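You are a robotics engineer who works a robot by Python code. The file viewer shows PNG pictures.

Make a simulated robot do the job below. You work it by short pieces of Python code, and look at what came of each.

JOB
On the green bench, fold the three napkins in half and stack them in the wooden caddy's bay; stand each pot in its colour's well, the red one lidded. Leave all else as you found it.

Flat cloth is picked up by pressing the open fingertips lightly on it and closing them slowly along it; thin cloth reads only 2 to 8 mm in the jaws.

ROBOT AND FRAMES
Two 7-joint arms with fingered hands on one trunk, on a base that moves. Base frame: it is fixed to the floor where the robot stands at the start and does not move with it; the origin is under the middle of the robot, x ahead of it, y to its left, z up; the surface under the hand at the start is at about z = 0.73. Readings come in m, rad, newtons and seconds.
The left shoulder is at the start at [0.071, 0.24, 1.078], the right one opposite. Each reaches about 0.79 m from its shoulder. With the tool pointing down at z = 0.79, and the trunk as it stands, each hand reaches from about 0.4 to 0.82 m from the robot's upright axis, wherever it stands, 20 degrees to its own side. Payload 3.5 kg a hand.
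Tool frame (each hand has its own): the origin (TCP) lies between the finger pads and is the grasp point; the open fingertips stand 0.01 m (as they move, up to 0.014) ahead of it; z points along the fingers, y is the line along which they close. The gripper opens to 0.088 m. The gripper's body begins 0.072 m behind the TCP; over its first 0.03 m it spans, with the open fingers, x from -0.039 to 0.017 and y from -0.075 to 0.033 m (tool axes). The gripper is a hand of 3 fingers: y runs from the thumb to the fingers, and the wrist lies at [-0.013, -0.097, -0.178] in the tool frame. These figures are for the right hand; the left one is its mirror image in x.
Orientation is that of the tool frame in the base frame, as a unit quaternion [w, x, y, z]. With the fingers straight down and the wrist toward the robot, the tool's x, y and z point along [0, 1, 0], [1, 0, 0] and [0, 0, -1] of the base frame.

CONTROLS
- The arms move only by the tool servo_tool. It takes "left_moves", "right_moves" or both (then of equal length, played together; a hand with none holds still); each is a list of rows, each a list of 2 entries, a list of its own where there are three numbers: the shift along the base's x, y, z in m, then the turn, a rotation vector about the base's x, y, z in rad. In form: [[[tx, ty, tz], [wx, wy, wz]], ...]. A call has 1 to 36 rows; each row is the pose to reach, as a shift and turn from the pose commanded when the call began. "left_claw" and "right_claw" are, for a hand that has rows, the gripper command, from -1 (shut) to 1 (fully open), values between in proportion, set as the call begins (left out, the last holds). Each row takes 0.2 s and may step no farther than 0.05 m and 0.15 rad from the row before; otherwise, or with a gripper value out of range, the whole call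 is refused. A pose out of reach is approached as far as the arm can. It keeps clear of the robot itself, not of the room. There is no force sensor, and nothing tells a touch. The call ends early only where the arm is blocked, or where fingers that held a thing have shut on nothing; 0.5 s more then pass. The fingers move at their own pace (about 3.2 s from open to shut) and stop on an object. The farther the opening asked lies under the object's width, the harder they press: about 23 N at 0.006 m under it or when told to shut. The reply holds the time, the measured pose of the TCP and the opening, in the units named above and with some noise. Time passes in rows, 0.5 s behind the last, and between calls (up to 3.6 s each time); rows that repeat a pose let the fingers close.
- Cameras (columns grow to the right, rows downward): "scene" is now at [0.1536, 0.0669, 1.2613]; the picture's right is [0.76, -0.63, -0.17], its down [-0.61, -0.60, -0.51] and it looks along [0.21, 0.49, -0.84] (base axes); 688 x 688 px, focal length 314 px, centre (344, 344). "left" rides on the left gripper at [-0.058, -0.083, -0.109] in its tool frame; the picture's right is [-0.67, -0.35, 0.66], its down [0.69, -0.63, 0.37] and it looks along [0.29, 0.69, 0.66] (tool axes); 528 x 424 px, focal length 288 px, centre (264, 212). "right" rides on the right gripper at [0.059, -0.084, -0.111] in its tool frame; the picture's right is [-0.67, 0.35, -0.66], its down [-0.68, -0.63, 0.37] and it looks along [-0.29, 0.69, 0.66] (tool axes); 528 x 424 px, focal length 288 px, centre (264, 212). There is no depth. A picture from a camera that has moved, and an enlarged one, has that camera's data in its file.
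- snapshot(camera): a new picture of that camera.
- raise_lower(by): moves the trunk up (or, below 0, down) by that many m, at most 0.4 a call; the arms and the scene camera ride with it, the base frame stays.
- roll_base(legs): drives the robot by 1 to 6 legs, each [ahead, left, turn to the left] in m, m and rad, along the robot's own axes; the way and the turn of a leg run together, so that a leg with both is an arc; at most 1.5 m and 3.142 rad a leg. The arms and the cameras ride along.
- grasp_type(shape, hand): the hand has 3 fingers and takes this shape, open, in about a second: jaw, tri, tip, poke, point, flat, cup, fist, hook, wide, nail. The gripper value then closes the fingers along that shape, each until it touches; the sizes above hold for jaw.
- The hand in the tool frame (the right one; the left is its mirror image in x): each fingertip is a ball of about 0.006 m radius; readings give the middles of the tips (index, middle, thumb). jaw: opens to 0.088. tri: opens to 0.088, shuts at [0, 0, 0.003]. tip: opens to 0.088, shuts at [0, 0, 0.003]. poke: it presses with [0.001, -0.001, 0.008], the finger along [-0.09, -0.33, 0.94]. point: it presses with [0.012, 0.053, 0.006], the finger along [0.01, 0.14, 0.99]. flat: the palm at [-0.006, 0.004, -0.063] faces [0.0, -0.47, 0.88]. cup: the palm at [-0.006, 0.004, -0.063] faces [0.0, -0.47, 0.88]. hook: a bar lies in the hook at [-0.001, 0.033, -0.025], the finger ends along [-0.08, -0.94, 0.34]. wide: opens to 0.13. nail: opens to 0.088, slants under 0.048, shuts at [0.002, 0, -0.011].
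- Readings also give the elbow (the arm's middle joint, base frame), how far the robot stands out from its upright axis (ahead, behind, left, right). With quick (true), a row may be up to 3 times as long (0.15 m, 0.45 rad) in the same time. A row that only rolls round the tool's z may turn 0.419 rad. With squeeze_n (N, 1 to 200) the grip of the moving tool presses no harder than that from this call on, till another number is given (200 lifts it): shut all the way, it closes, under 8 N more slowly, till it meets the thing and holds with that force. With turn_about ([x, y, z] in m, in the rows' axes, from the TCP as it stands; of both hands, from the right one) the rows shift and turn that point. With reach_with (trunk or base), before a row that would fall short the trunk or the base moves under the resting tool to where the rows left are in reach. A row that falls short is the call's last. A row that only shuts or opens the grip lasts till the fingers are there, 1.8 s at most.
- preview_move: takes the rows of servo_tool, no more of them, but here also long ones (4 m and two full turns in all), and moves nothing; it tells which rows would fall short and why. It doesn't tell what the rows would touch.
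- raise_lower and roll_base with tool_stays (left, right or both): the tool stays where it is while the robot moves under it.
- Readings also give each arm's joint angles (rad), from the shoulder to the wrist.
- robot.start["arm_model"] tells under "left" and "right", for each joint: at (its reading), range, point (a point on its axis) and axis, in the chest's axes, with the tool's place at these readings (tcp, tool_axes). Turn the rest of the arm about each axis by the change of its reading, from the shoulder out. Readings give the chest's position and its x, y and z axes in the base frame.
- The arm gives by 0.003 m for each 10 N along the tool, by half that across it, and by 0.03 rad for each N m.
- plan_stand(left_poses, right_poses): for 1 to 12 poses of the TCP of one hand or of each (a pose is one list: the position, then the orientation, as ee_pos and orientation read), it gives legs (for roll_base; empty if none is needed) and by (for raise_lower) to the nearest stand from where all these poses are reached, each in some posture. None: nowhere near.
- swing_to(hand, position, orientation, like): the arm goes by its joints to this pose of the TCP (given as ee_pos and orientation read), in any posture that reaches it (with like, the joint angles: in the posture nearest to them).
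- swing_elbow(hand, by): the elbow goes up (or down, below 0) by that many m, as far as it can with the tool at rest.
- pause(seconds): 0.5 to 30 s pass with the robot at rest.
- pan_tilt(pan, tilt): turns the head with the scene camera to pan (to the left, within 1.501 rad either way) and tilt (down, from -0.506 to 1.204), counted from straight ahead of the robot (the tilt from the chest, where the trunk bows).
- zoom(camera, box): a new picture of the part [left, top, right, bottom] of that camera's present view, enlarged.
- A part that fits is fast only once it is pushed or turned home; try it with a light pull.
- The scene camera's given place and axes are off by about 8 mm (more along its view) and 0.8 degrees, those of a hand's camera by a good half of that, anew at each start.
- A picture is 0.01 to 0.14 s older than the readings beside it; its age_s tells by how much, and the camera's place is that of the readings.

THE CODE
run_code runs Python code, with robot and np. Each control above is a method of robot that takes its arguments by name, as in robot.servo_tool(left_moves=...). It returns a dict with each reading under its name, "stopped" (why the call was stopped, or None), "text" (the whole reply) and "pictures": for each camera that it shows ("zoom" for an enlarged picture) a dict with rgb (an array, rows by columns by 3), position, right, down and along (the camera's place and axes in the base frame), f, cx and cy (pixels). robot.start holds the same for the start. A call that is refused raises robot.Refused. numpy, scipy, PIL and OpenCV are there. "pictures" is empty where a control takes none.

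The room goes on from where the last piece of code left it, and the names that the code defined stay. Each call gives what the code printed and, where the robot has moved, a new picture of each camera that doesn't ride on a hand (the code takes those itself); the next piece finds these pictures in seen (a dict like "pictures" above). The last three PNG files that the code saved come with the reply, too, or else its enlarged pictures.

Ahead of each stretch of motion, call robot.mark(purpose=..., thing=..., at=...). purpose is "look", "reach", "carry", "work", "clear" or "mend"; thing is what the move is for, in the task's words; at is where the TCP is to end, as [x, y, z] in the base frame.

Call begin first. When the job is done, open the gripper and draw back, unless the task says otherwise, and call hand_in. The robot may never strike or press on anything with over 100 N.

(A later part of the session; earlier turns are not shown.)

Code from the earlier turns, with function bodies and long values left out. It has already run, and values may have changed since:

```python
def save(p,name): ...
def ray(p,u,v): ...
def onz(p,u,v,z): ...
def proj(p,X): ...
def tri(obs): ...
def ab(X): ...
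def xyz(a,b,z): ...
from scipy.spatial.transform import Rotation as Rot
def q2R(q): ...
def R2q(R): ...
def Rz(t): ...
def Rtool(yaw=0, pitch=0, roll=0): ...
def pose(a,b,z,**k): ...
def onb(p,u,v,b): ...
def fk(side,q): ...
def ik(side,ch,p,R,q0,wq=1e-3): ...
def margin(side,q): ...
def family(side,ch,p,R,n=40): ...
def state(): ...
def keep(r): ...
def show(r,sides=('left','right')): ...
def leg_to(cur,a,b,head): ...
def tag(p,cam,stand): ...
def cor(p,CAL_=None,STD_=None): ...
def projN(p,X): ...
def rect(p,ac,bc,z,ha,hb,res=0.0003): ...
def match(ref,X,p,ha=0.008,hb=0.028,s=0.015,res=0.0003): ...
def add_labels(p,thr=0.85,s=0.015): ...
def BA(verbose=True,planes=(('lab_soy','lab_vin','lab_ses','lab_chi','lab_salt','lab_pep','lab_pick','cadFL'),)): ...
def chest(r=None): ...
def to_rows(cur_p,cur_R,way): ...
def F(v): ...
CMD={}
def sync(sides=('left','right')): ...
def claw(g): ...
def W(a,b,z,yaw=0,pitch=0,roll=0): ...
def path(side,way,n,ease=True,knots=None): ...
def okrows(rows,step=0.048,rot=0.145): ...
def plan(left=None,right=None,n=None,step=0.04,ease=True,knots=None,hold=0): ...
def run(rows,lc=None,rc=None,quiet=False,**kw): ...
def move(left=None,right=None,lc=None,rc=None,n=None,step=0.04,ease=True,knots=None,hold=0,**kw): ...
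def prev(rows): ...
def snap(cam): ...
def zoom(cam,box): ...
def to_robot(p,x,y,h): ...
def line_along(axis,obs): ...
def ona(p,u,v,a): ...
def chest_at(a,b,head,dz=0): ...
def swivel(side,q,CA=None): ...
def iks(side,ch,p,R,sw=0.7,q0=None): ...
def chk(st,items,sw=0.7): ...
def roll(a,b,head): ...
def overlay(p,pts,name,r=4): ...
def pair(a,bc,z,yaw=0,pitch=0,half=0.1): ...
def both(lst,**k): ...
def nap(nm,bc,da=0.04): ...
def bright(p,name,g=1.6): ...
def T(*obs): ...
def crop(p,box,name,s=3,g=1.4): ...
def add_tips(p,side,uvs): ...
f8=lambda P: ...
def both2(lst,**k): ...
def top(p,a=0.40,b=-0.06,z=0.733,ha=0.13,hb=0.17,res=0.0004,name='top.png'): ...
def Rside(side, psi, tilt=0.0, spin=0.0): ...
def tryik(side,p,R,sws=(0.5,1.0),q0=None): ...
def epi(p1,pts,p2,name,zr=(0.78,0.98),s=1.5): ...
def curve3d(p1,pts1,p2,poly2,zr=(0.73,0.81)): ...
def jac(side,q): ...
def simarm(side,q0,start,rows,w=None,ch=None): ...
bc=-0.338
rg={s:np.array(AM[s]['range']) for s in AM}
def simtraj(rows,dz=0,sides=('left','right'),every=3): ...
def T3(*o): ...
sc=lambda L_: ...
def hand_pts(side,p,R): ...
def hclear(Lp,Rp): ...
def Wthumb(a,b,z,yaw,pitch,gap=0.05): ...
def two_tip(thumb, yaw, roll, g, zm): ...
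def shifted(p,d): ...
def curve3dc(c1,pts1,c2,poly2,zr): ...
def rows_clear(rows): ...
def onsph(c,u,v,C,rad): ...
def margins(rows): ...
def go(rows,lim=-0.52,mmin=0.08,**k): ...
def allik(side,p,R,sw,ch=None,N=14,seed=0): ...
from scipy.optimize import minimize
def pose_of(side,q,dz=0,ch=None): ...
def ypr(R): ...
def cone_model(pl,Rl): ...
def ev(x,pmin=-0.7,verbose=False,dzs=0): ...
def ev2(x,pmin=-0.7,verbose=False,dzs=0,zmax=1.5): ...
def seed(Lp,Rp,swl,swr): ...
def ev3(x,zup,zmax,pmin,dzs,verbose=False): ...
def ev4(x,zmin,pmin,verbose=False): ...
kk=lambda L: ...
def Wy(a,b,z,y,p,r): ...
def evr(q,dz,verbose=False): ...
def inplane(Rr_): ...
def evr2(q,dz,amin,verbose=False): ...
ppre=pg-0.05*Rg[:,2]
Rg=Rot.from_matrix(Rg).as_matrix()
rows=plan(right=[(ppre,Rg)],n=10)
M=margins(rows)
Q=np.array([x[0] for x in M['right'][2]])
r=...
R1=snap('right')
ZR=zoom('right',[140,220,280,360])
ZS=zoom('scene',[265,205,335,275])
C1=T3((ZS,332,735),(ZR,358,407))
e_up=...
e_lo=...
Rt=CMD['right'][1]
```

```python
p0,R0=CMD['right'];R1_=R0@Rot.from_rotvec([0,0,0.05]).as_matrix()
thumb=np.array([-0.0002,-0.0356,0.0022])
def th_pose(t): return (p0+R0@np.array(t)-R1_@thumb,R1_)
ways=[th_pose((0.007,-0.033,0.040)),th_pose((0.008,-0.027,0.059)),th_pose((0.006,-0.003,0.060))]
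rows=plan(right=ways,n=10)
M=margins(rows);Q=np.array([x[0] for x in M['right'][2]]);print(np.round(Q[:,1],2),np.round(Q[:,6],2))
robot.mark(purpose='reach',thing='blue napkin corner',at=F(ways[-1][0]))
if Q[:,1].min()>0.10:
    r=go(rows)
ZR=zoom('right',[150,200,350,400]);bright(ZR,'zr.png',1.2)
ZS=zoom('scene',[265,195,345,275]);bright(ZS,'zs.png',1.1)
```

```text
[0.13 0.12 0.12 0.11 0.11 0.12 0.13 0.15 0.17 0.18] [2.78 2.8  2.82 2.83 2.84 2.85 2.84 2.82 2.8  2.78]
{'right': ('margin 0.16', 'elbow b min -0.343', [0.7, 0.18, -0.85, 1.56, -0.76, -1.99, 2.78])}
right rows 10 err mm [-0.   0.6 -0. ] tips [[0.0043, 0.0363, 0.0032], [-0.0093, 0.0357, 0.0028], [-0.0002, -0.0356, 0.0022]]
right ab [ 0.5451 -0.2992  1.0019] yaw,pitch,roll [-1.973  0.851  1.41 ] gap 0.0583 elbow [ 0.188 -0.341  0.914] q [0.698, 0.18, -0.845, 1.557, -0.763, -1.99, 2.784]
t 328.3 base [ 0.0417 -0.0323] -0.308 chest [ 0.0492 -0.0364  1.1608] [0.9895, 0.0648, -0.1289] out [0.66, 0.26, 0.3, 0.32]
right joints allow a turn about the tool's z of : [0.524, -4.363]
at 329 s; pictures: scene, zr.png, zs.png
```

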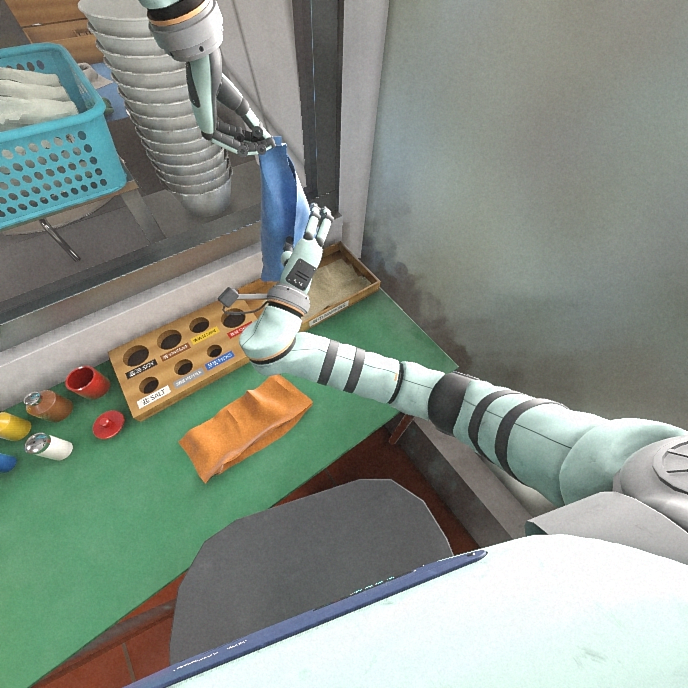

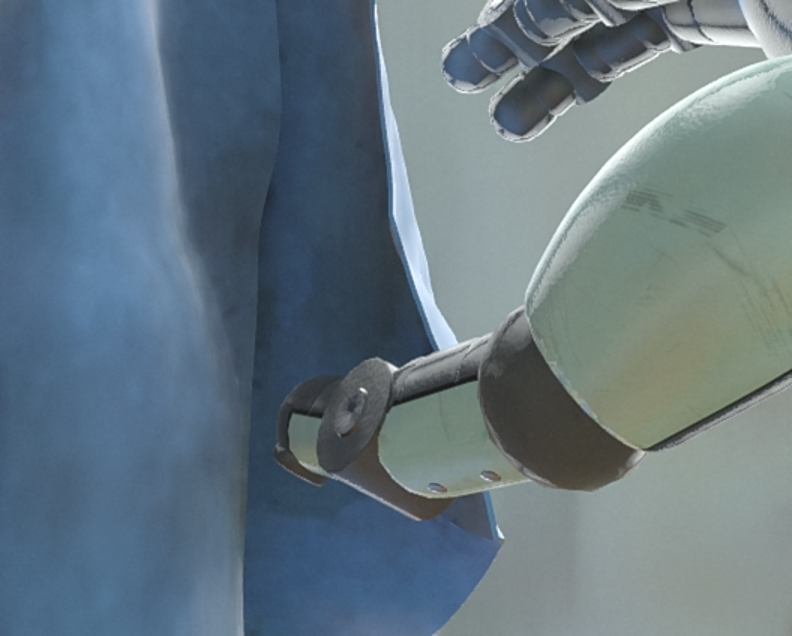

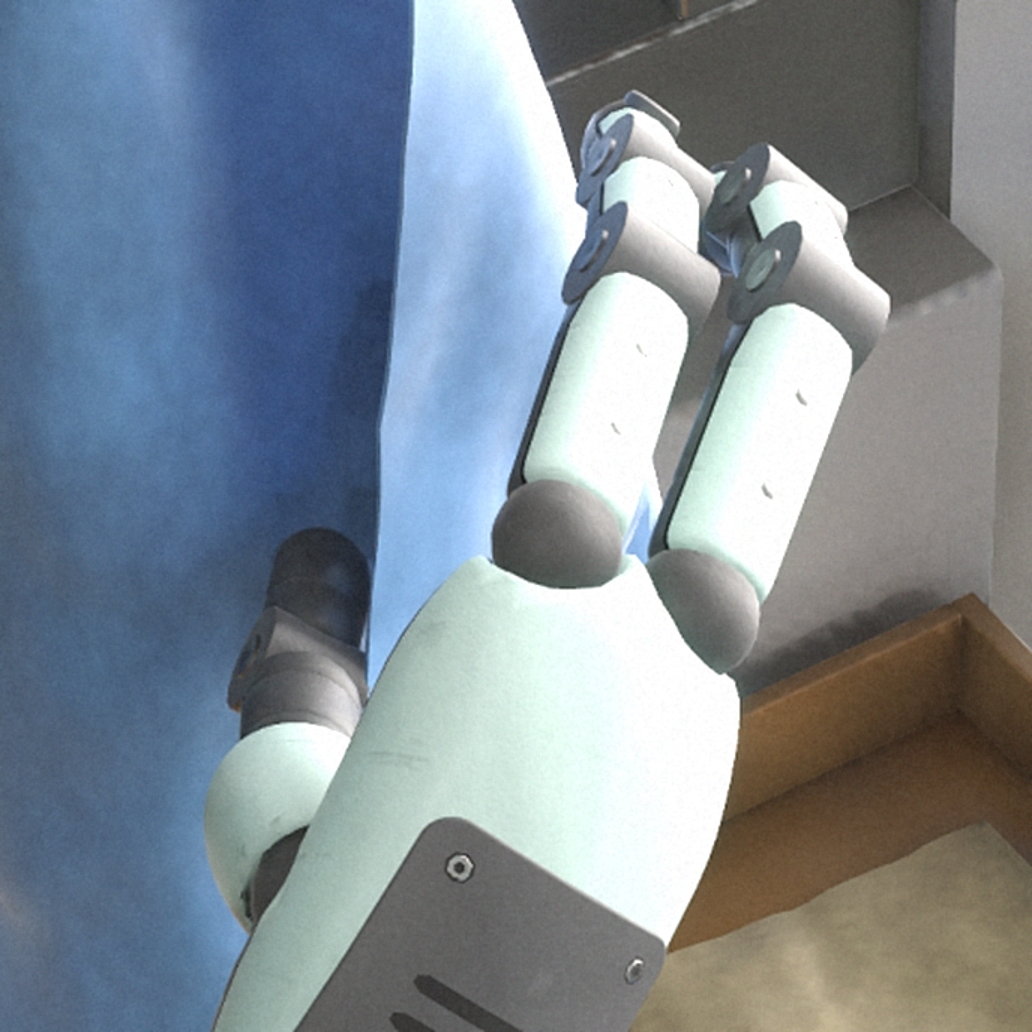

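```python
e_up=curve3d(ZS,kk([(367,690),(372,600),(378,520),(381,430),(391,330),(400,210),(409,90),(414,10)]),ZR,kk([(497,540),(485,490),(460,400),(438,345),(415,290),(392,220),(385,130),(378,50),(375,0)]),zr=(0.94,1.08))
Rt=CMD['right'][1]
for X in e_up: print(np.round(Rt.T@(X-CMD['right'][0]),4))
R1=snap('right');bright(R1,'r.png',1.3)
ZR=zoom('right',[230,290,310,370]);bright(ZR,'zr.png',1.5)
L1=snap('left');bright(L1,'l.png',1.1)
```

```text
(245, 460) [ 0.5351 -0.2724  0.9745] 0.3
(248, 400) [ 0.5394 -0.2766  0.984 ] 1.0
(252, 347) [ 0.5439 -0.2809  0.9915] 1.0
(254, 287) [ 0.5472 -0.2844  1.0015] 0.6
(261, 220) [ 0.5485 -0.2879  1.014 ] 0.8
(267, 140) [ 0.55   -0.2917  1.0285] 0.4
(273, 60) [ 0.5533 -0.2961  1.041 ] 7.2
(276, 7) [ 0.5589 -0.3006  1.0465] 24.8
[-0.0052 -0.0347 -0.0193]
[ 0.0002 -0.0261 -0.0145]
[ 0.0044 -0.019  -0.0093]
[ 0.0102 -0.0102 -0.0058]
[ 0.0167  0.001  -0.0043]
[ 0.0245  0.0138 -0.0026]
[0.0313 0.025  0.0011]
[0.0346 0.0304 0.0076]
at 329 s; pictures: r.png, zr.png, l.png
```

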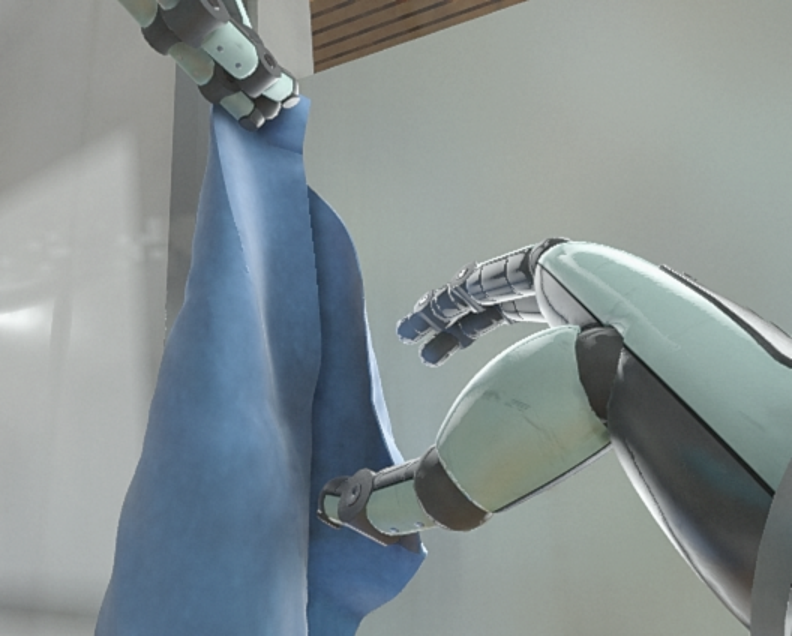

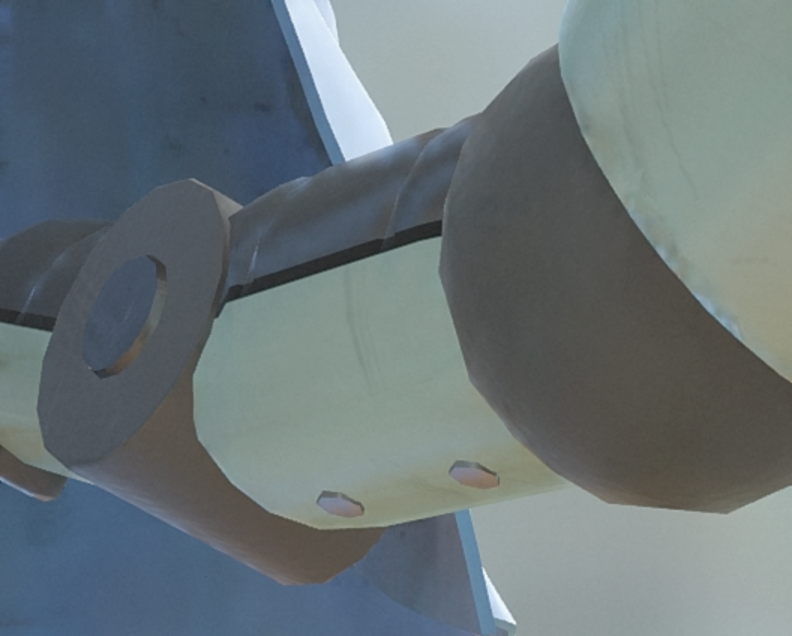

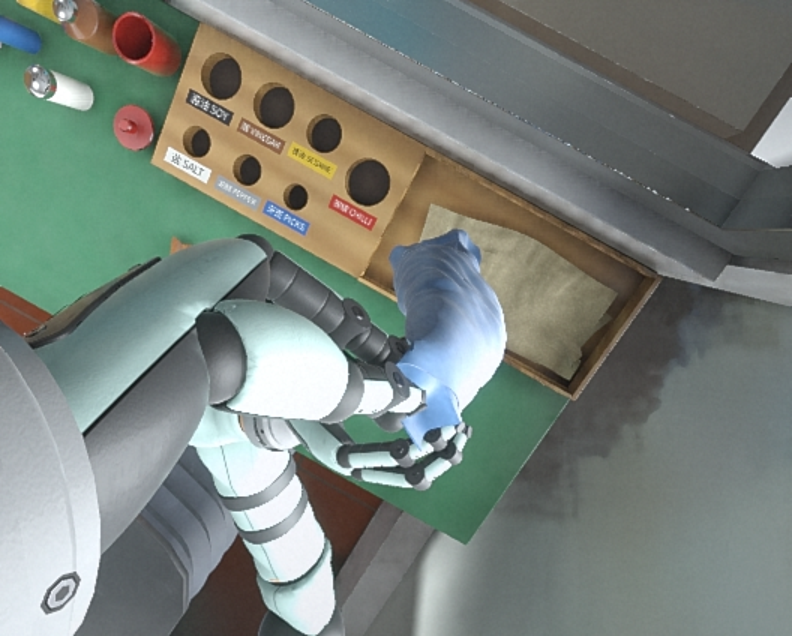

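```python
p0,R0=CMD['right']
d=R0@np.array([-0.003,-0.029,-0.001])
rows={'right':[[F(d*min(1,(i+1)/10)),[0,0,0]] for i in range(14)]}
M=margins(rows);Q=np.array([x[0] for x in M['right'][2]]);print(np.round(Q[:,1],2),np.round(Q[:,6],2))
robot.mark(purpose='reach',thing='blue napkin corner',at=F(p0+d))
if Q[:,1].min()>0.10:
    r=go(rows,rc=-1)
R1=snap('right');bright(R1,'r.png',1.3)
ZR=zoom('right',[170,200,330,360]);bright(ZR,'zr.png',1.3)
ZS=zoom('scene',[255,195,345,285]);bright(ZS,'zs.png',1.1)
```

```text
[0.18 0.17 0.16 0.16 0.15 0.14 0.14 0.13 0.13 0.12 0.12 0.12 0.12 0.12] [2.79 2.8  2.8  2.81 2.82 2.83 2.83 2.84 2.85 2.86 2.86 2.86 2.86 2.86]
{'right': ('margin 0.14', 'elbow b min -0.341', [0.69, 0.12, -0.86, 1.44, -0.79, -2.0, 2.86])}
right rows 14 err mm [ 0.1  0.6 -0.6] tips [[0.0055, -0.0024, 0.0019], [-0.0097, -0.0011, 0.004], [-0.0019, -0.0046, 0.0019]]
right ab [ 0.5505 -0.2829  0.9777] yaw,pitch,roll [-1.973  0.851  1.41 ] gap 0.0 elbow [ 0.189 -0.32   0.91 ] q [0.691, 0.113, -0.853, 1.438, -0.806, -1.993, 2.861]
t 332.4 base [ 0.0417 -0.0323] -0.308 chest [ 0.049  -0.0362  1.1608] [0.9896, 0.0648, -0.1287] out [0.66, 0.26, 0.3, 0.31]
right joints allow a turn about the tool's z of : [0.349, -4.363]
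at 333 s; pictures: scene, r.png, zr.png, zs.png
```

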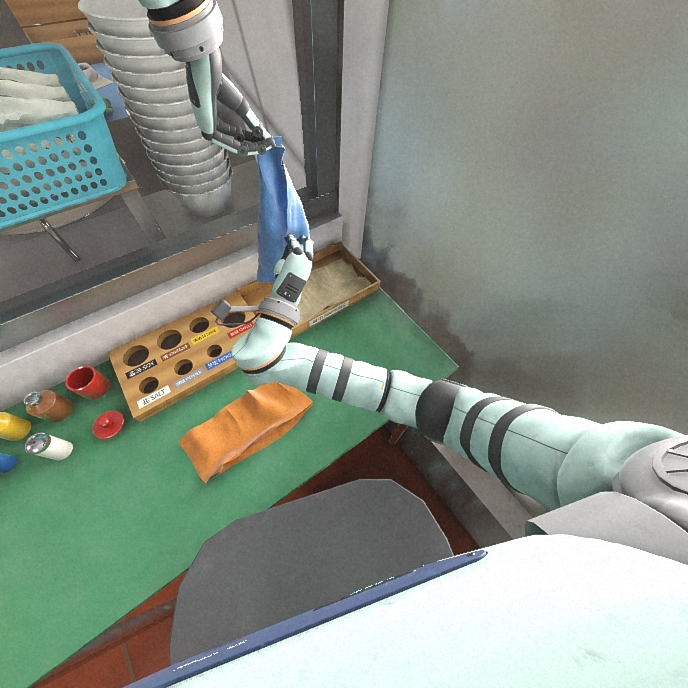

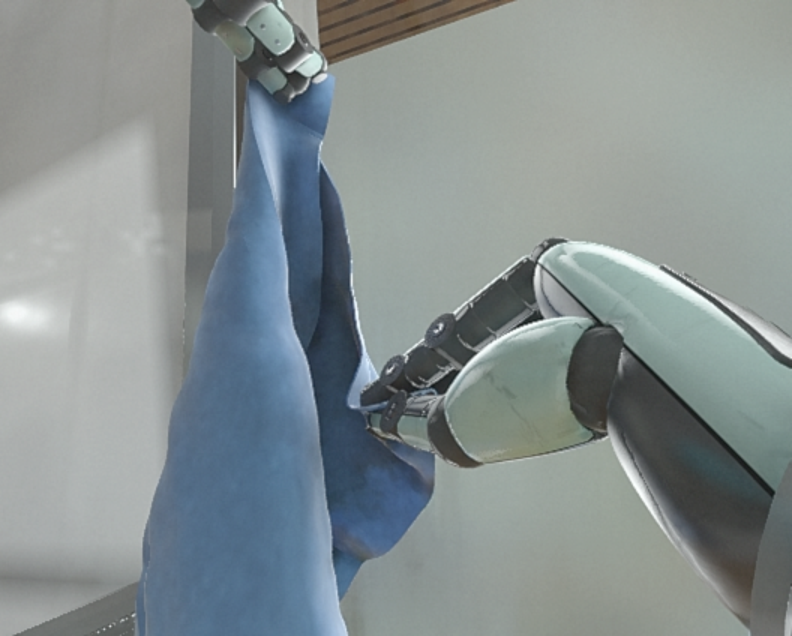

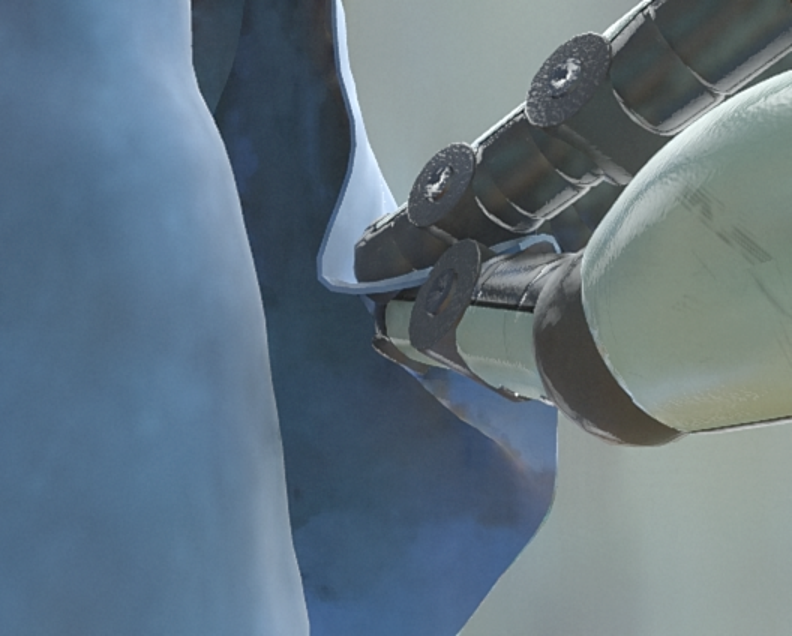

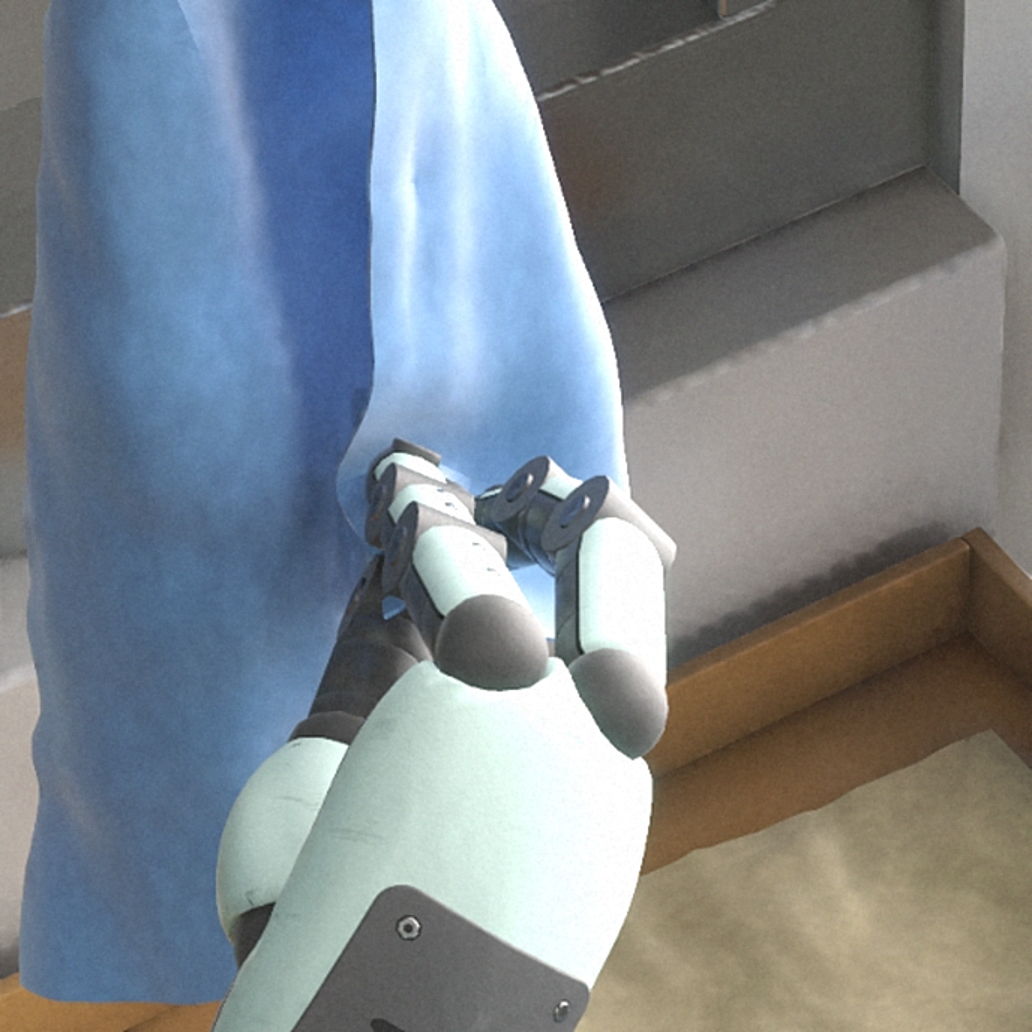

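```python
print(bc)
for yr,rr in ((0.3,0.0),(0.5,0.0),(0.3,0.3)):
    L=[Wy(0.555,-0.255,1.085,0.65,-0.3,-0.04),W(0.508,bc+0.095,1.02,-0.2,0.5)]
    Rend=W(0.508,bc-0.095,1.02,yr,0.5,rr)
    Rm=Rot.from_rotvec(0.5*Rot.from_matrix(Rend[1]@CMD['right'][1].T).as_rotvec()).as_matrix()@CMD['right'][1]
    R=[(xyz(0.53,-0.365,0.995),Rm),Rend]
    rows=plan(left=L,right=R,knots=[0,0.5,1]);print('==',yr,rr,len(rows['left']),rows_clear(rows))
    simtraj(rows,every=4,sides=('left','right') if (yr,rr)==(0.3,0.0) else ('right',))
    print(np.round([np.linalg.norm(CMD['left'][0]+l[0]-CMD['right'][0]-r_[0]) for l,r_ in zip(rows['left'],rows['right'])],3))
```

```text
-0.338
== 0.3 0.0 19 [(0.108, 0.148), (0.105, 0.146), (0.102, 0.144), (0.099, 0.142), (0.097, 0.141), (0.095, 0.14), (0.095, 0.14), (0.095, 0.141), (0.098, 0.143), (0.098, 0.146), (0.097, 0.149), (0.098, 0.154), (0.087, 0.159), (0.085, 0.164), (0.084, 0.17), (0.075, 0.176), (0.078, 0.181), (0.089, 0.186), (0.103, 0.19)]
left 0 [ 0.579 -0.274  1.123] [ 2.14  0.42 -1.76  0.87  2.79 -1.64  2.87] [0.423 0.044 1.304] m 0.07
left 4 [ 0.572 -0.265  1.111] [ 2.15  0.33 -1.78  0.78  2.76 -1.81  2.73] [0.412 0.02  1.299] m 0.1
left 8 [ 0.557 -0.256  1.088] [ 2.19  0.27 -1.82  0.88  2.59 -1.85  2.55] [0.399 0.003 1.303] m 0.28
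left 12 [ 0.536 -0.249  1.059] [ 2.27  0.3  -1.88  1.31  2.15 -1.65  2.52] [0.391 0.01  1.326] m 0.48
left 16 [ 0.515 -0.244  1.03 ] [ 2.33  0.3  -1.99  1.73  1.6  -1.54  2.76] [0.381 0.009 1.339] m 0.25
left 18 [ 0.508 -0.243  1.02 ] [ 2.34  0.27 -2.05  1.84  1.43 -1.57  2.87] [0.377 0.002 1.337] m 0.14
right 0 [ 0.549 -0.288  0.979] [ 0.69  0.17 -0.87  1.5  -0.78 -1.96  2.81] [ 0.185 -0.337  0.91 ] m 0.2
right 4 [ 0.542 -0.32   0.984] [ 0.68  0.49 -0.95  1.81 -0.6  -1.74  2.54] [ 0.161 -0.426  0.932] m 0.46
right 8 [ 0.531 -0.36   0.994] [ 0.76  0.93 -0.99  2.07 -0.31 -1.38  2.31] [ 0.127 -0.526  1.015] m 0.44
right 12 [ 0.52  -0.398  1.005] [ 0.97  1.33 -1.11  2.11 -0.1  -0.8   2.08] [ 0.092 -0.574  1.129] m 0.4
right 16 [ 0.511 -0.425  1.016] [ 1.38  1.5  -1.47  1.98  0.18 -0.26  1.65] [ 0.084 -0.575  1.21 ] m 0.53
right 18 [ 0.508 -0.433  1.02 ] [ 1.67  1.51 -1.79  1.92  0.29 -0.09  1.5 ] [ 0.091 -0.567  1.243] m 0.59
[0.148 0.146 0.144 0.142 0.141 0.14  0.14  0.141 0.143 0.146 0.149 0.154 0.159 0.164 0.17  0.176 0.181 0.186 0.19 ]
== 0.5 0.0 19 [(0.108, 0.148), (0.105, 0.146), (0.102, 0.144), (0.1, 0.142), (0.098, 0.141), (0.097, 0.14), (0.097, 0.14), (0.099, 0.141), (0.102, 0.143), (0.102, 0.146), (0.101, 0.149), (0.101, 0.154), (0.09, 0.159), (0.088, 0.164), (0.097, 0.17), (0.098, 0.176), (0.105, 0.181), (0.118, 0.186), (0.132, 0.19)]
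right 0 [ 0.549 -0.288  0.979] [ 0.69  0.17 -0.88  1.5  -0.78 -1.95  2.81] [ 0.185 -0.338  0.91 ] m 0.2
right 4 [ 0.542 -0.32   0.984] [ 0.69  0.52 -0.97  1.82 -0.61 -1.71  2.56] [ 0.159 -0.435  0.938] m 0.44
right 8 [ 0.531 -0.36   0.994] [ 0.8   1.01 -1.06  2.06 -0.39 -1.27  2.38] [ 0.122 -0.538  1.036] m 0.45
right 12 [ 0.52  -0.398  1.005] [ 1.03  1.38 -1.19  2.04 -0.39 -0.56  2.23] [ 0.087 -0.577  1.146] m 0.47
right 16 [ 0.511 -0.425  1.016] [ 1.32  1.49 -1.4   1.86 -0.47  0.08  2.04] [ 0.085 -0.576  1.201] m 0.65
right 18 [ 0.508 -0.433  1.02 ] [ 1.42  1.49 -1.47  1.78 -0.54  0.28  2.  ] [ 0.09  -0.573  1.213] m 0.73
[0.148 0.146 0.144 0.142 0.141 0.14  0.14  0.141 0.143 0.146 0.149 0.154 0.159 0.164 0.17  0.176 0.181 0.186 0.19 ]
== 0.3 0.3 19 [(0.108, 0.148), (0.106, 0.146), (0.103, 0.144), (0.101, 0.142), (0.099, 0.141), (0.098, 0.14), (0.099, 0.14), (0.101, 0.141), (0.105, 0.143), (0.106, 0.146), (0.107, 0.149), (0.106, 0.154), (0.097, 0.159), (0.098, 0.164), (0.081, 0.17), (0.079, 0.176), (0.09, 0.181), (0.107, 0.186), (0.123, 0.19)]
right 0 [ 0.549 -0.288  0.979] [ 0.68  0.17 -0.87  1.5  -0.78 -1.96  2.81] [ 0.184 -0.337  0.91 ] m 0.19
right 4 [ 0.542 -0.32   0.984] [ 0.67  0.49 -0.93  1.83 -0.58 -1.72  2.58] [ 0.157 -0.427  0.931] m 0.42
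right 8 [ 0.531 -0.36   0.994] [ 0.74  0.94 -0.95  2.08 -0.29 -1.31  2.41] [ 0.12  -0.528  1.015] m 0.44
right 12 [ 0.52  -0.398  1.005] [ 0.93  1.34 -1.06  2.07 -0.14 -0.64  2.25] [ 0.084 -0.576  1.128] m 0.45
right 16 [ 0.511 -0.425  1.016] [ 1.34  1.49 -1.44  1.88 -0.03 -0.02  1.98] [ 0.083 -0.576  1.204] m 0.63
right 18 [ 0.508 -0.433  1.02 ] [ 1.53  1.5  -1.65  1.8  -0.08  0.17  1.97] [ 0.091 -0.571  1.226] m 0.71
[0.148 0.146 0.144 0.142 0.141 0.14  0.14  0.141 0.143 0.146 0.149 0.154 0.159 0.164 0.17  0.176 0.181 0.186 0.19 ]
at 333 s; pictures: none, as the robot has not moved
```

```python
def slerpR(R0,R1,u): return Rot.from_rotvec(u*Rot.from_matrix(R1@R0.T).as_rotvec()).as_matrix()@R0
Rend=W(0.508,bc-0.095,1.02,0.35,0.5,0.1);Lend=W(0.508,bc+0.095,1.02,-0.2,0.5)
Rmid=(xyz(0.535,-0.35,0.99),slerpR(CMD['right'][1],Rend[1],0.40));Lmid=Wy(0.56,-0.257,1.092,0.75,-0.4,-0.04)
rows=plan(left=[Lmid],right=[Rmid]);simtraj(rows,every=3)
qm=margins(rows)['right'][2][-1][0]
for sw in (0.1,0.25,0.4):
    q,e,pts=iks('right',chest(),*Rmid,sw,qm);print('sw',sw,np.round(q,2),np.round(ab(pts[3]),3))
    rw=[[F((Rend[0]-Rmid[0])*u),F(u*Rot.from_matrix(Rend[1]@Rmid[1].T).as_rotvec())] for u in np.linspace(0.1,1,10)]
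    o=simarm('right',q,Rmid,rw)
    for i in (2,5,9): print('    ',np.round(o[i][0],2),np.round(o[i][1],3))
for nm,P in [('hang',Rend),('far',W(0.69,bc-0.095,0.86,0.35,0.5,0.1)),('end',W(0.59,bc-0.095,0.78,0.35,0.5,0.1))]:
    for sw in (0.2,0.5,0.8):
        q,e,pts=iks('right',chest(),*P,sw,[0.6,0.6,0,1.8,1.5,-1.2,0.5]);print(nm,sw,np.round(q,2),round(e,4),np.round(ab(pts[3]),3),np.round(ab(pts[5]),3))
```

```text
left 0 [ 0.578 -0.273  1.122] [ 2.14  0.42 -1.76  0.87  2.78 -1.64  2.87] [0.422 0.043 1.305] m 0.08
left 3 [ 0.568 -0.264  1.106] [ 2.16  0.32 -1.79  0.8   2.73 -1.81  2.7 ] [0.41  0.017 1.3  ] m 0.13
left 6 [ 0.56  -0.257  1.092] [ 2.18  0.26 -1.81  0.82  2.65 -1.89  2.57] [0.401 0.002 1.298] m 0.21
right 0 [ 0.549 -0.29   0.979] [ 0.68  0.18 -0.88  1.52 -0.77 -1.94  2.79] [ 0.183 -0.342  0.91 ] m 0.21
right 3 [ 0.541 -0.323  0.985] [ 0.68  0.54 -0.95  1.85 -0.57 -1.69  2.53] [ 0.156 -0.439  0.938] m 0.47
right 6 [ 0.535 -0.35   0.99 ] [ 0.73  0.83 -0.98  2.02 -0.39 -1.44  2.4 ] [ 0.133 -0.507  0.992] m 0.49
sw 0.1 [ 0.26  0.07 -0.22  1.98 -0.62 -0.56  1.25] [ 0.075 -0.307  0.861]
     [ 0.37  0.54 -0.28  2.07  0.04 -0.74  1.14] [ 0.071 -0.443  0.908]
     [ 0.52  1.   -0.4   2.03  0.54 -0.62  1.05] [ 0.066 -0.541  1.012]
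     [ 1.18  1.47 -1.17  1.84  1.92 -0.26 -0.1 ] [ 0.082 -0.578  1.184]
sw 0.25 [ 0.29  0.18 -0.3   1.99 -0.66 -0.67  1.45] [ 0.076 -0.341  0.866]
     [ 0.39  0.62 -0.34  2.07 -0.02 -0.75  1.29] [ 0.071 -0.463  0.922]
     [ 0.56  1.07 -0.48  2.03  0.44 -0.59  1.19] [ 0.067 -0.551  1.03 ]
     [ 1.93  1.43 -2.16  1.83  1.11  0.2   0.68] [ 0.112 -0.554  1.273]
sw 0.4 [ 0.33  0.3  -0.38  1.99 -0.67 -0.79  1.63] [ 0.079 -0.374  0.876]
     [ 0.42  0.7  -0.41  2.07 -0.08 -0.78  1.44] [ 0.072 -0.481  0.938]
     [ 0.6   1.13 -0.55  2.04  0.36 -0.57  1.32] [ 0.068 -0.558  1.047]
     [ 1.87  1.45 -2.07  1.83  0.99  0.16  0.8 ] [ 0.107 -0.557  1.265]
hang 0.2 [ 0.66  0.39  0.32  1.81  1.52 -1.72  0.15] 0.0 [ 0.161 -0.429  0.935] [ 0.356 -0.514  1.128]
hang 0.5 [ 0.61  0.61  0.13  1.81  1.56 -1.45  0.16] 0.0 [ 0.128 -0.479  0.956] [ 0.356 -0.514  1.128]
hang 0.8 [ 0.6   0.84 -0.06  1.81  1.6  -1.17  0.15] 0.0 [ 0.101 -0.522  0.995] [ 0.356 -0.514  1.128]
far 0.2 [ 1.25  0.39 -0.51  0.2   2.28 -0.83 -1.18] 0.0029 [ 0.289 -0.399  1.065] [ 0.535 -0.512  0.969]
far 0.5 [ 1.27  0.42 -0.97  0.2   2.76 -0.79 -1.24] 0.0029 [ 0.29  -0.399  1.065] [ 0.535 -0.512  0.969]
far 0.8 [ 1.28  0.43 -1.06  0.2   2.86 -0.78 -1.26] 0.0028 [ 0.29  -0.399  1.065] [ 0.535 -0.512  0.969]
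end 0.2 [ 0.68  0.27  0.18  0.95  1.49 -1.02 -0.86] 0.0 [ 0.18  -0.394  0.927] [ 0.438 -0.514  0.888]
end 0.5 [ 0.68  0.4  -0.09  0.95  1.67 -0.86 -0.86] 0.0 [ 0.17  -0.423  0.936] [ 0.438 -0.514  0.888]
end 0.8 [ 0.7   0.53 -0.36  0.96  1.89 -0.69 -0.91] 0.0 [ 0.165 -0.45   0.953] [ 0.438 -0.514  0.888]
at 333 s; pictures: none, as the robot has not moved
```

```python
Rend=W(0.508,bc-0.095,1.0,0.3,0.5,0.0)
P0=CMD['right'];q00=state()['right_joint angles']
def mkways(x):
    return [(P0[0]+(Rend[0]-P0[0])*u+xyz(*x[6*i:6*i+3]),Rot.from_rotvec(xyz(*x[6*i+3:6*i+6])).as_matrix()@slerpR(P0[1],Rend[1],u)) for i,u in enumerate((0.33,0.67))]+[Rend]
def cost(x,verbose=False):
    rw=path('right',mkways(x),12,False,[0,0.33,0.67,1]);o=simarm('right',q00,P0,rw)
    Q=np.array([a for a,b in o]);E=np.array([b for a,b in o]);m=min(np.minimum(q-rg['right'][:,0],rg['right'][:,1]-q).min() for q in Q)
    if verbose: print(np.round(E[:,1],3),np.round(Q[:,1],2),np.round(Q[:,5],2),round(m,2),np.round(Q[-1],2))
    return -E[:,1].min()+2*max(0,0.12-Q[:,1].min())+2*max(0,0.1-m)+0.01*(np.sum(x[3:6]**2)+np.sum(x[9:12]**2))
bd=[(-0.04,0.02),(-0.03,0.04),(-0.04,0.04)]+[(-0.9,0.9)]*3
best=None
import time;t0=time.time()
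for x0_ in (np.zeros(12),np.r_[0,0,0,0,0.6,-0.3,0,0,0,0,0.6,-0.3]):
    s=minimize(cost,x0_,bounds=bd*2,method='L-BFGS-B',options=dict(maxiter=12,eps=1e-3))
    print(np.round(s.x,2),round(s.fun,3),round(time.time()-t0));cost(s.x,True)
    if best is None or s.fun<best.fun: best=s
```

```text
[-0.02 -0.02 -0.04 -0.03 -0.2   0.07  0.02 -0.01 -0.04 -0.05  0.19  0.32] 0.568 15
[-0.365 -0.408 -0.449 -0.485 -0.525 -0.555 -0.566 -0.566 -0.566 -0.565 -0.565 -0.566] [0.27 0.43 0.59 0.74 0.93 1.13 1.25 1.29 1.32 1.36 1.41 1.48] [-1.91 -1.82 -1.71 -1.59 -1.38 -1.03 -0.63 -0.38 -0.3  -0.23 -0.16 -0.11] 0.17 [ 1.67  1.48 -1.85  1.91 -0.43 -0.11  2.23]
[-0.01  0.01  0.02 -0.    0.62 -0.34 -0.04 -0.03  0.02  0.04  0.72 -0.28] 0.404 42
[-0.34  -0.347 -0.347 -0.343 -0.346 -0.351 -0.352 -0.352 -0.364 -0.383 -0.392 -0.393] [0.17 0.19 0.18 0.16 0.16 0.16 0.14 0.13 0.16 0.23 0.26 0.26] [-1.97 -2.01 -2.08 -2.15 -2.21 -2.28 -2.38 -2.46 -2.4  -2.21 -1.96 -1.76] 0.41 [ 0.62  0.26  0.37  1.88  1.36 -1.76  0.05]
at 333 s; pictures: none, as the robot has not moved
```

```python
Rend=W(0.508,bc-0.096,1.01,0.3,0.5,0.0);Lend=W(0.508,bc+0.096,1.01,-0.2,0.5)
x=np.array([0,0,0.0,0,0.50,-0.28,-0.01,-0.012,0.0,0.03,0.60,-0.24])
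Rw=mkways(x)
Lw=[Wy(0.565,-0.258,1.10,0.85,-0.47,-0.05),Wy(0.535,-0.248,1.055,0.33,0.0,0),Lend]
rows=plan(left=Lw,right=Rw,knots=[0,0.33,0.67,1],n=22)
print(len(rows['left']),rows_clear(rows));simtraj(rows,every=3)
```

```text
22 [(0.106, 0.148), (0.101, 0.146), (0.093, 0.144), (0.083, 0.142), (0.073, 0.14), (0.064, 0.139), (0.057, 0.138), (0.054, 0.137), (0.054, 0.138), (0.06, 0.14), (0.065, 0.144), (0.055, 0.149), (0.044, 0.155), (0.029, 0.16), (0.024, 0.165), (0.018, 0.17), (0.017, 0.175), (0.029, 0.179), (0.048, 0.183), (0.069, 0.187), (0.089, 0.19), (0.105, 0.192)]
left 0 [ 0.579 -0.274  1.124] [ 2.14  0.42 -1.76  0.87  2.79 -1.63  2.88] [0.423 0.045 1.305] m 0.07
left 3 [ 0.576 -0.267  1.117] [ 2.15  0.36 -1.77  0.8   2.79 -1.76  2.8 ] [0.416 0.029 1.301] m 0.07
left 6 [ 0.569 -0.26   1.105] [ 2.16  0.3  -1.8   0.76  2.74 -1.88  2.68] [0.406 0.01  1.298] m 0.12
left 9 [ 0.556 -0.255  1.087] [ 2.19  0.26 -1.83  0.87  2.6  -1.88  2.55] [ 0.397 -0.001  1.301] m 0.27
left 12 [ 0.54  -0.249  1.063] [ 2.24  0.28 -1.86  1.17  2.3  -1.74  2.49] [0.392 0.003 1.316] m 0.51
left 15 [ 0.526 -0.246  1.041] [ 2.28  0.29 -1.91  1.45  1.99 -1.62  2.56] [0.387 0.006 1.327] m 0.45
left 18 [ 0.515 -0.243  1.022] [ 2.31  0.28 -1.98  1.7   1.65 -1.56  2.72] [0.383 0.005 1.332] m 0.28
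left 21 [ 0.508 -0.242  1.01 ] [ 2.31  0.26 -2.05  1.83  1.41 -1.59  2.89] [ 0.381 -0.     1.329] m 0.11
right 0 [ 0.55  -0.287  0.979] [ 0.69  0.14 -0.86  1.5  -0.75 -1.98  2.75] [ 0.187 -0.33   0.91 ] m 0.25
right 3 [ 0.546 -0.302  0.982] [ 0.7   0.23 -0.83  1.72 -0.5  -1.95  2.34] [ 0.185 -0.357  0.915] m 0.63
right 6 [ 0.54  -0.324  0.987] [ 0.71  0.3  -0.71  1.9  -0.15 -1.98  1.93] [ 0.186 -0.379  0.924] m 0.61
right 9 [ 0.528 -0.354  0.992] [ 0.72  0.35 -0.5   2.02  0.27 -2.03  1.61] [ 0.185 -0.399  0.933] m 0.49
right 12 [ 0.515 -0.388  0.998] [ 0.72  0.44 -0.23  2.04  0.79 -2.04  1.32] [ 0.18  -0.43   0.947] m 0.47
right 15 [ 0.508 -0.41   1.003] [ 0.68  0.57 -0.1   2.02  1.06 -1.84  1.01] [ 0.156 -0.464  0.958] m 0.5
right 18 [ 0.507 -0.426  1.007] [ 0.61  0.63  0.01  1.96  1.22 -1.54  0.56] [ 0.128 -0.479  0.956] m 0.55
right 21 [ 0.508 -0.434  1.01 ] [ 0.56  0.63  0.09  1.88  1.42 -1.37  0.16] [ 0.115 -0.48   0.952] m 0.63
at 333 s; pictures: none, as the robot has not moved
```

```python
Lw=[Wy(0.568,-0.255,1.105,0.85,-0.47,-0.05),Wy(0.545,-0.24,1.06,0.28,0.03,0),W(0.508,bc+0.096,1.01,-0.22,0.5)]
rows=plan(left=Lw,right=Rw,knots=[0,0.33,0.67,1],n=22)
rc_=rows_clear(rows);print(min(c for c,d in rc_),max(d for c,d in rc_))
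robot.mark(purpose='work',thing='blue napkin',at=F(Lw[-1][0]))
if min(c for c,d in rc_)>0.015: r=go(rows,mmin=0.06)
ZS=zoom('scene',[220,150,420,350]);bright(ZS,'zs.png',1.2)
R1=snap('right');bright(R1,'r.png',1.3);L1=snap('left');bright(L1,'l.png',1.3)
```

```text
0.024 0.192
{'left': ('margin 0.07', 'elbow b min 0.002', [2.29, 0.28, -2.04, 1.85, 1.38, -1.6, 2.88]), 'right': ('margin 0.25', 'elbow b min -0.481', [0.56, 0.63, 0.09, 1.88, 1.42, -1.37, 0.16])}
left rows 22 err mm [-0.9  0.1 -0.2] tips [[-0.006, 0.0014, 0.0024], [0.01, -0.0044, 0.0023], [-0.0008, -0.0022, 0.0026]]
right rows 22 err mm [-0.3 -0.5 -0.7] tips [[0.0051, -0.0033, 0.0011], [-0.0099, 0.001, 0.0058], [-0.0021, -0.0039, 0.002]]
left ab [ 0.5071 -0.2419  1.0098] yaw,pitch,roll [-0.219  0.496  0.001] gap 0.0 elbow [0.402 0.018 1.312] q [2.218, 0.316, -1.965, 1.848, 1.375, -1.689, 2.854]
right ab [ 0.5077 -0.4345  1.0093] yaw,pitch,roll [0.299 0.504 0.007] gap 0.0 elbow [ 0.108 -0.491  0.961] q [0.557, 0.689, 0.049, 1.881, 1.429, -1.302, 0.164]
t 337.8 base [ 0.0417 -0.0323] -0.308 chest [ 0.0483 -0.0378  1.1606] [0.9895, 0.065, -0.1288] out [0.6, 0.26, 0.3, 0.49]
left joints allow a turn about the tool's z of : [2.618, -0.175]
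right joints allow a turn about the tool's z of : [1.92, -4.189]
at 339 s; pictures: scene, zs.png, r.png, l.png
```

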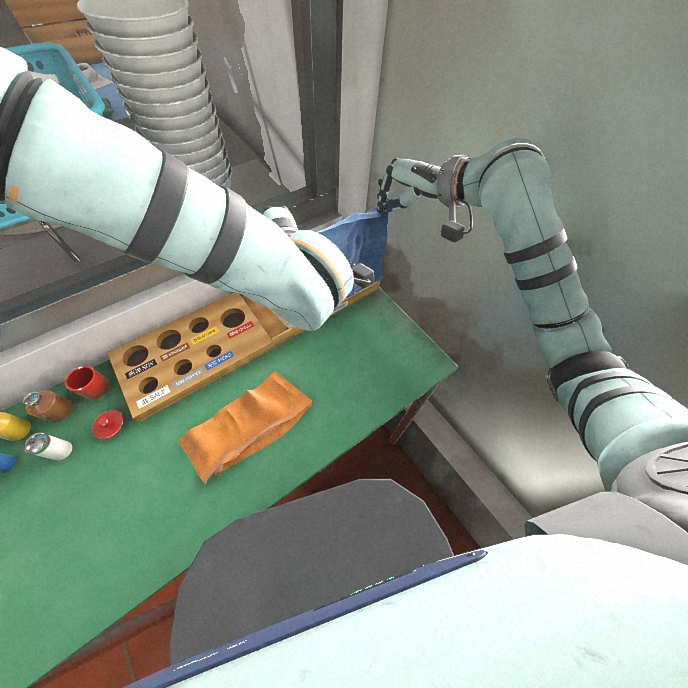

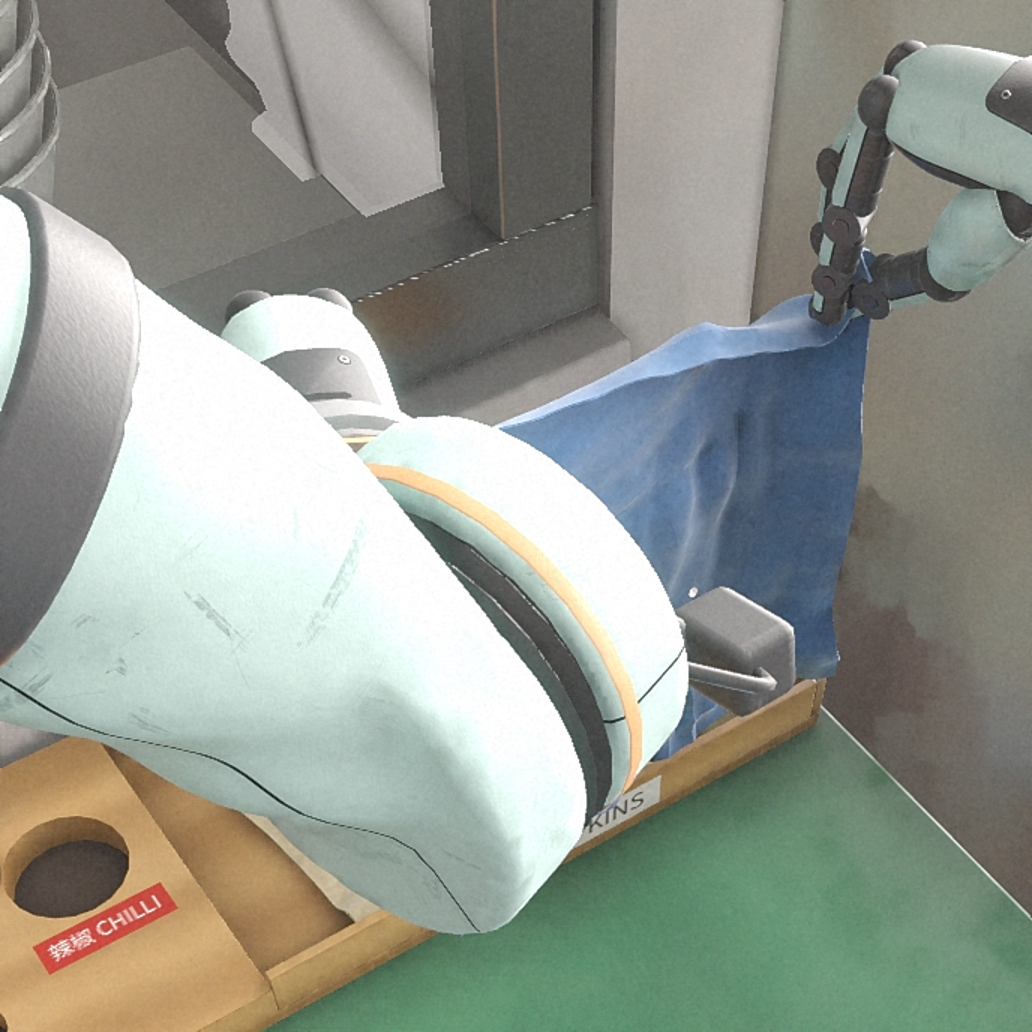

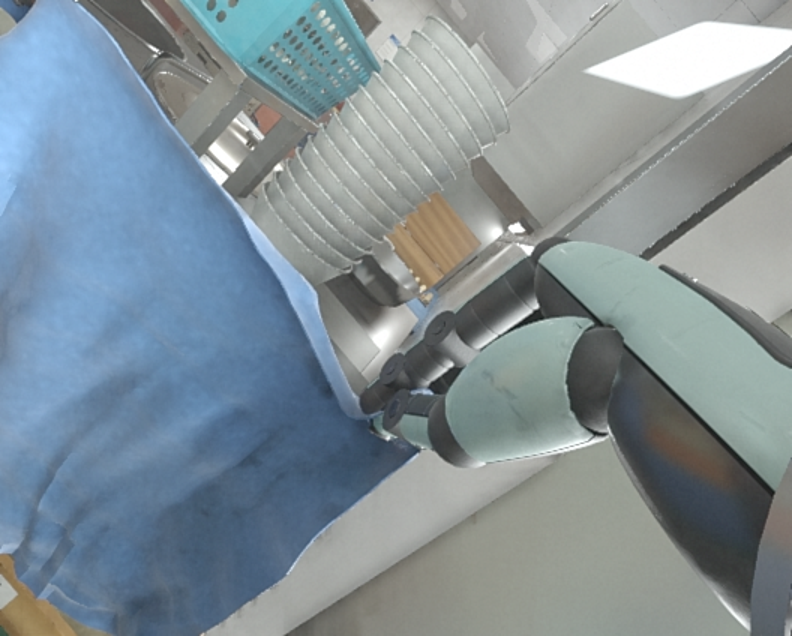

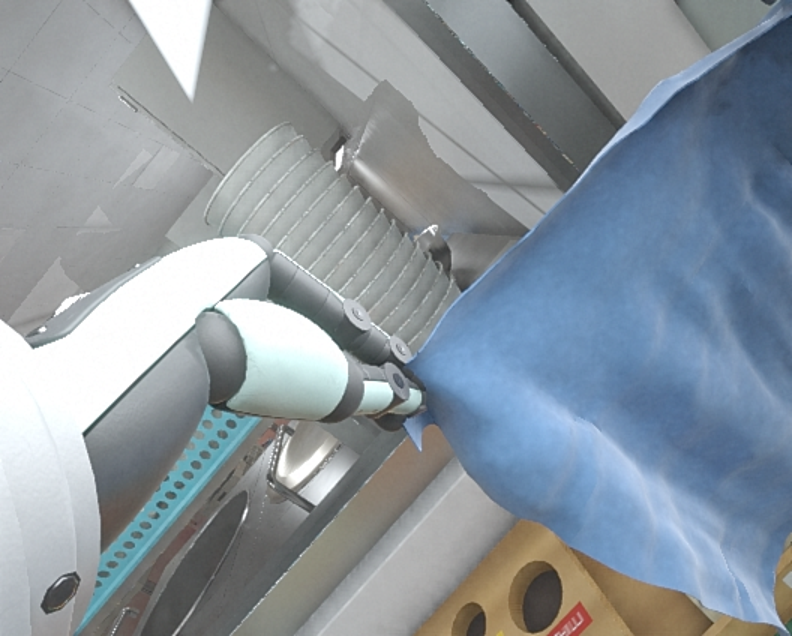

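```python
robot.mark(purpose='work',thing='blue napkin',at=F(CMD['left'][0]))
r=keep(robot.swing_elbow(hand='left',by=-0.31));show(r,('left',))
r=keep(robot.swing_elbow(hand='right',by=-0.025));show(r,('right',))
r=keep(robot.pan_tilt(pan=-1.0,tilt=1.0))
print(ab(np.array(r['left_ee_pos'])-CMD['left'][0]),ab(np.array(r['right_ee_pos'])-CMD['right'][0]))
S1=snap('scene')
c=proj(cor(S1),xyz(0.51,bc,0.88));print(c)
ZS=zoom('scene',[c[0]-100,c[1]-110,c[0]+100,c[1]+90]);bright(ZS,'zs.png',1.3)
```

```text
left ab [ 0.508  -0.2417  1.0094] yaw,pitch,roll [-0.218  0.493  0.001] gap 0.0 elbow [0.406 0.064 1.005] q [1.122, 0.147, -0.916, 1.834, 0.689, -2.374, 2.065]
t 340.5 base [ 0.0417 -0.0323] -0.308 chest [ 0.0483 -0.0374  1.1606] [0.9896, 0.065, -0.1287] out [0.6, 0.26, 0.3, 0.49]
right ab [ 0.5083 -0.4339  1.0095] yaw,pitch,roll [0.299 0.501 0.008] gap 0.0 elbow [ 0.128 -0.456  0.939] q [0.574, 0.522, 0.173, 1.88, 1.415, -1.489, 0.131]
t 341.2 base [ 0.0417 -0.0323] -0.308 chest [ 0.0486 -0.0368  1.1614] [0.9896, 0.0648, -0.1281] out [0.6, 0.26, 0.3, 0.44]
[-0.0001  0.0003 -0.0006] [-0.0001 -0.0003 -0.0007]
[116.5716 299.8841]
at 343 s; pictures: scene, zs.png
```

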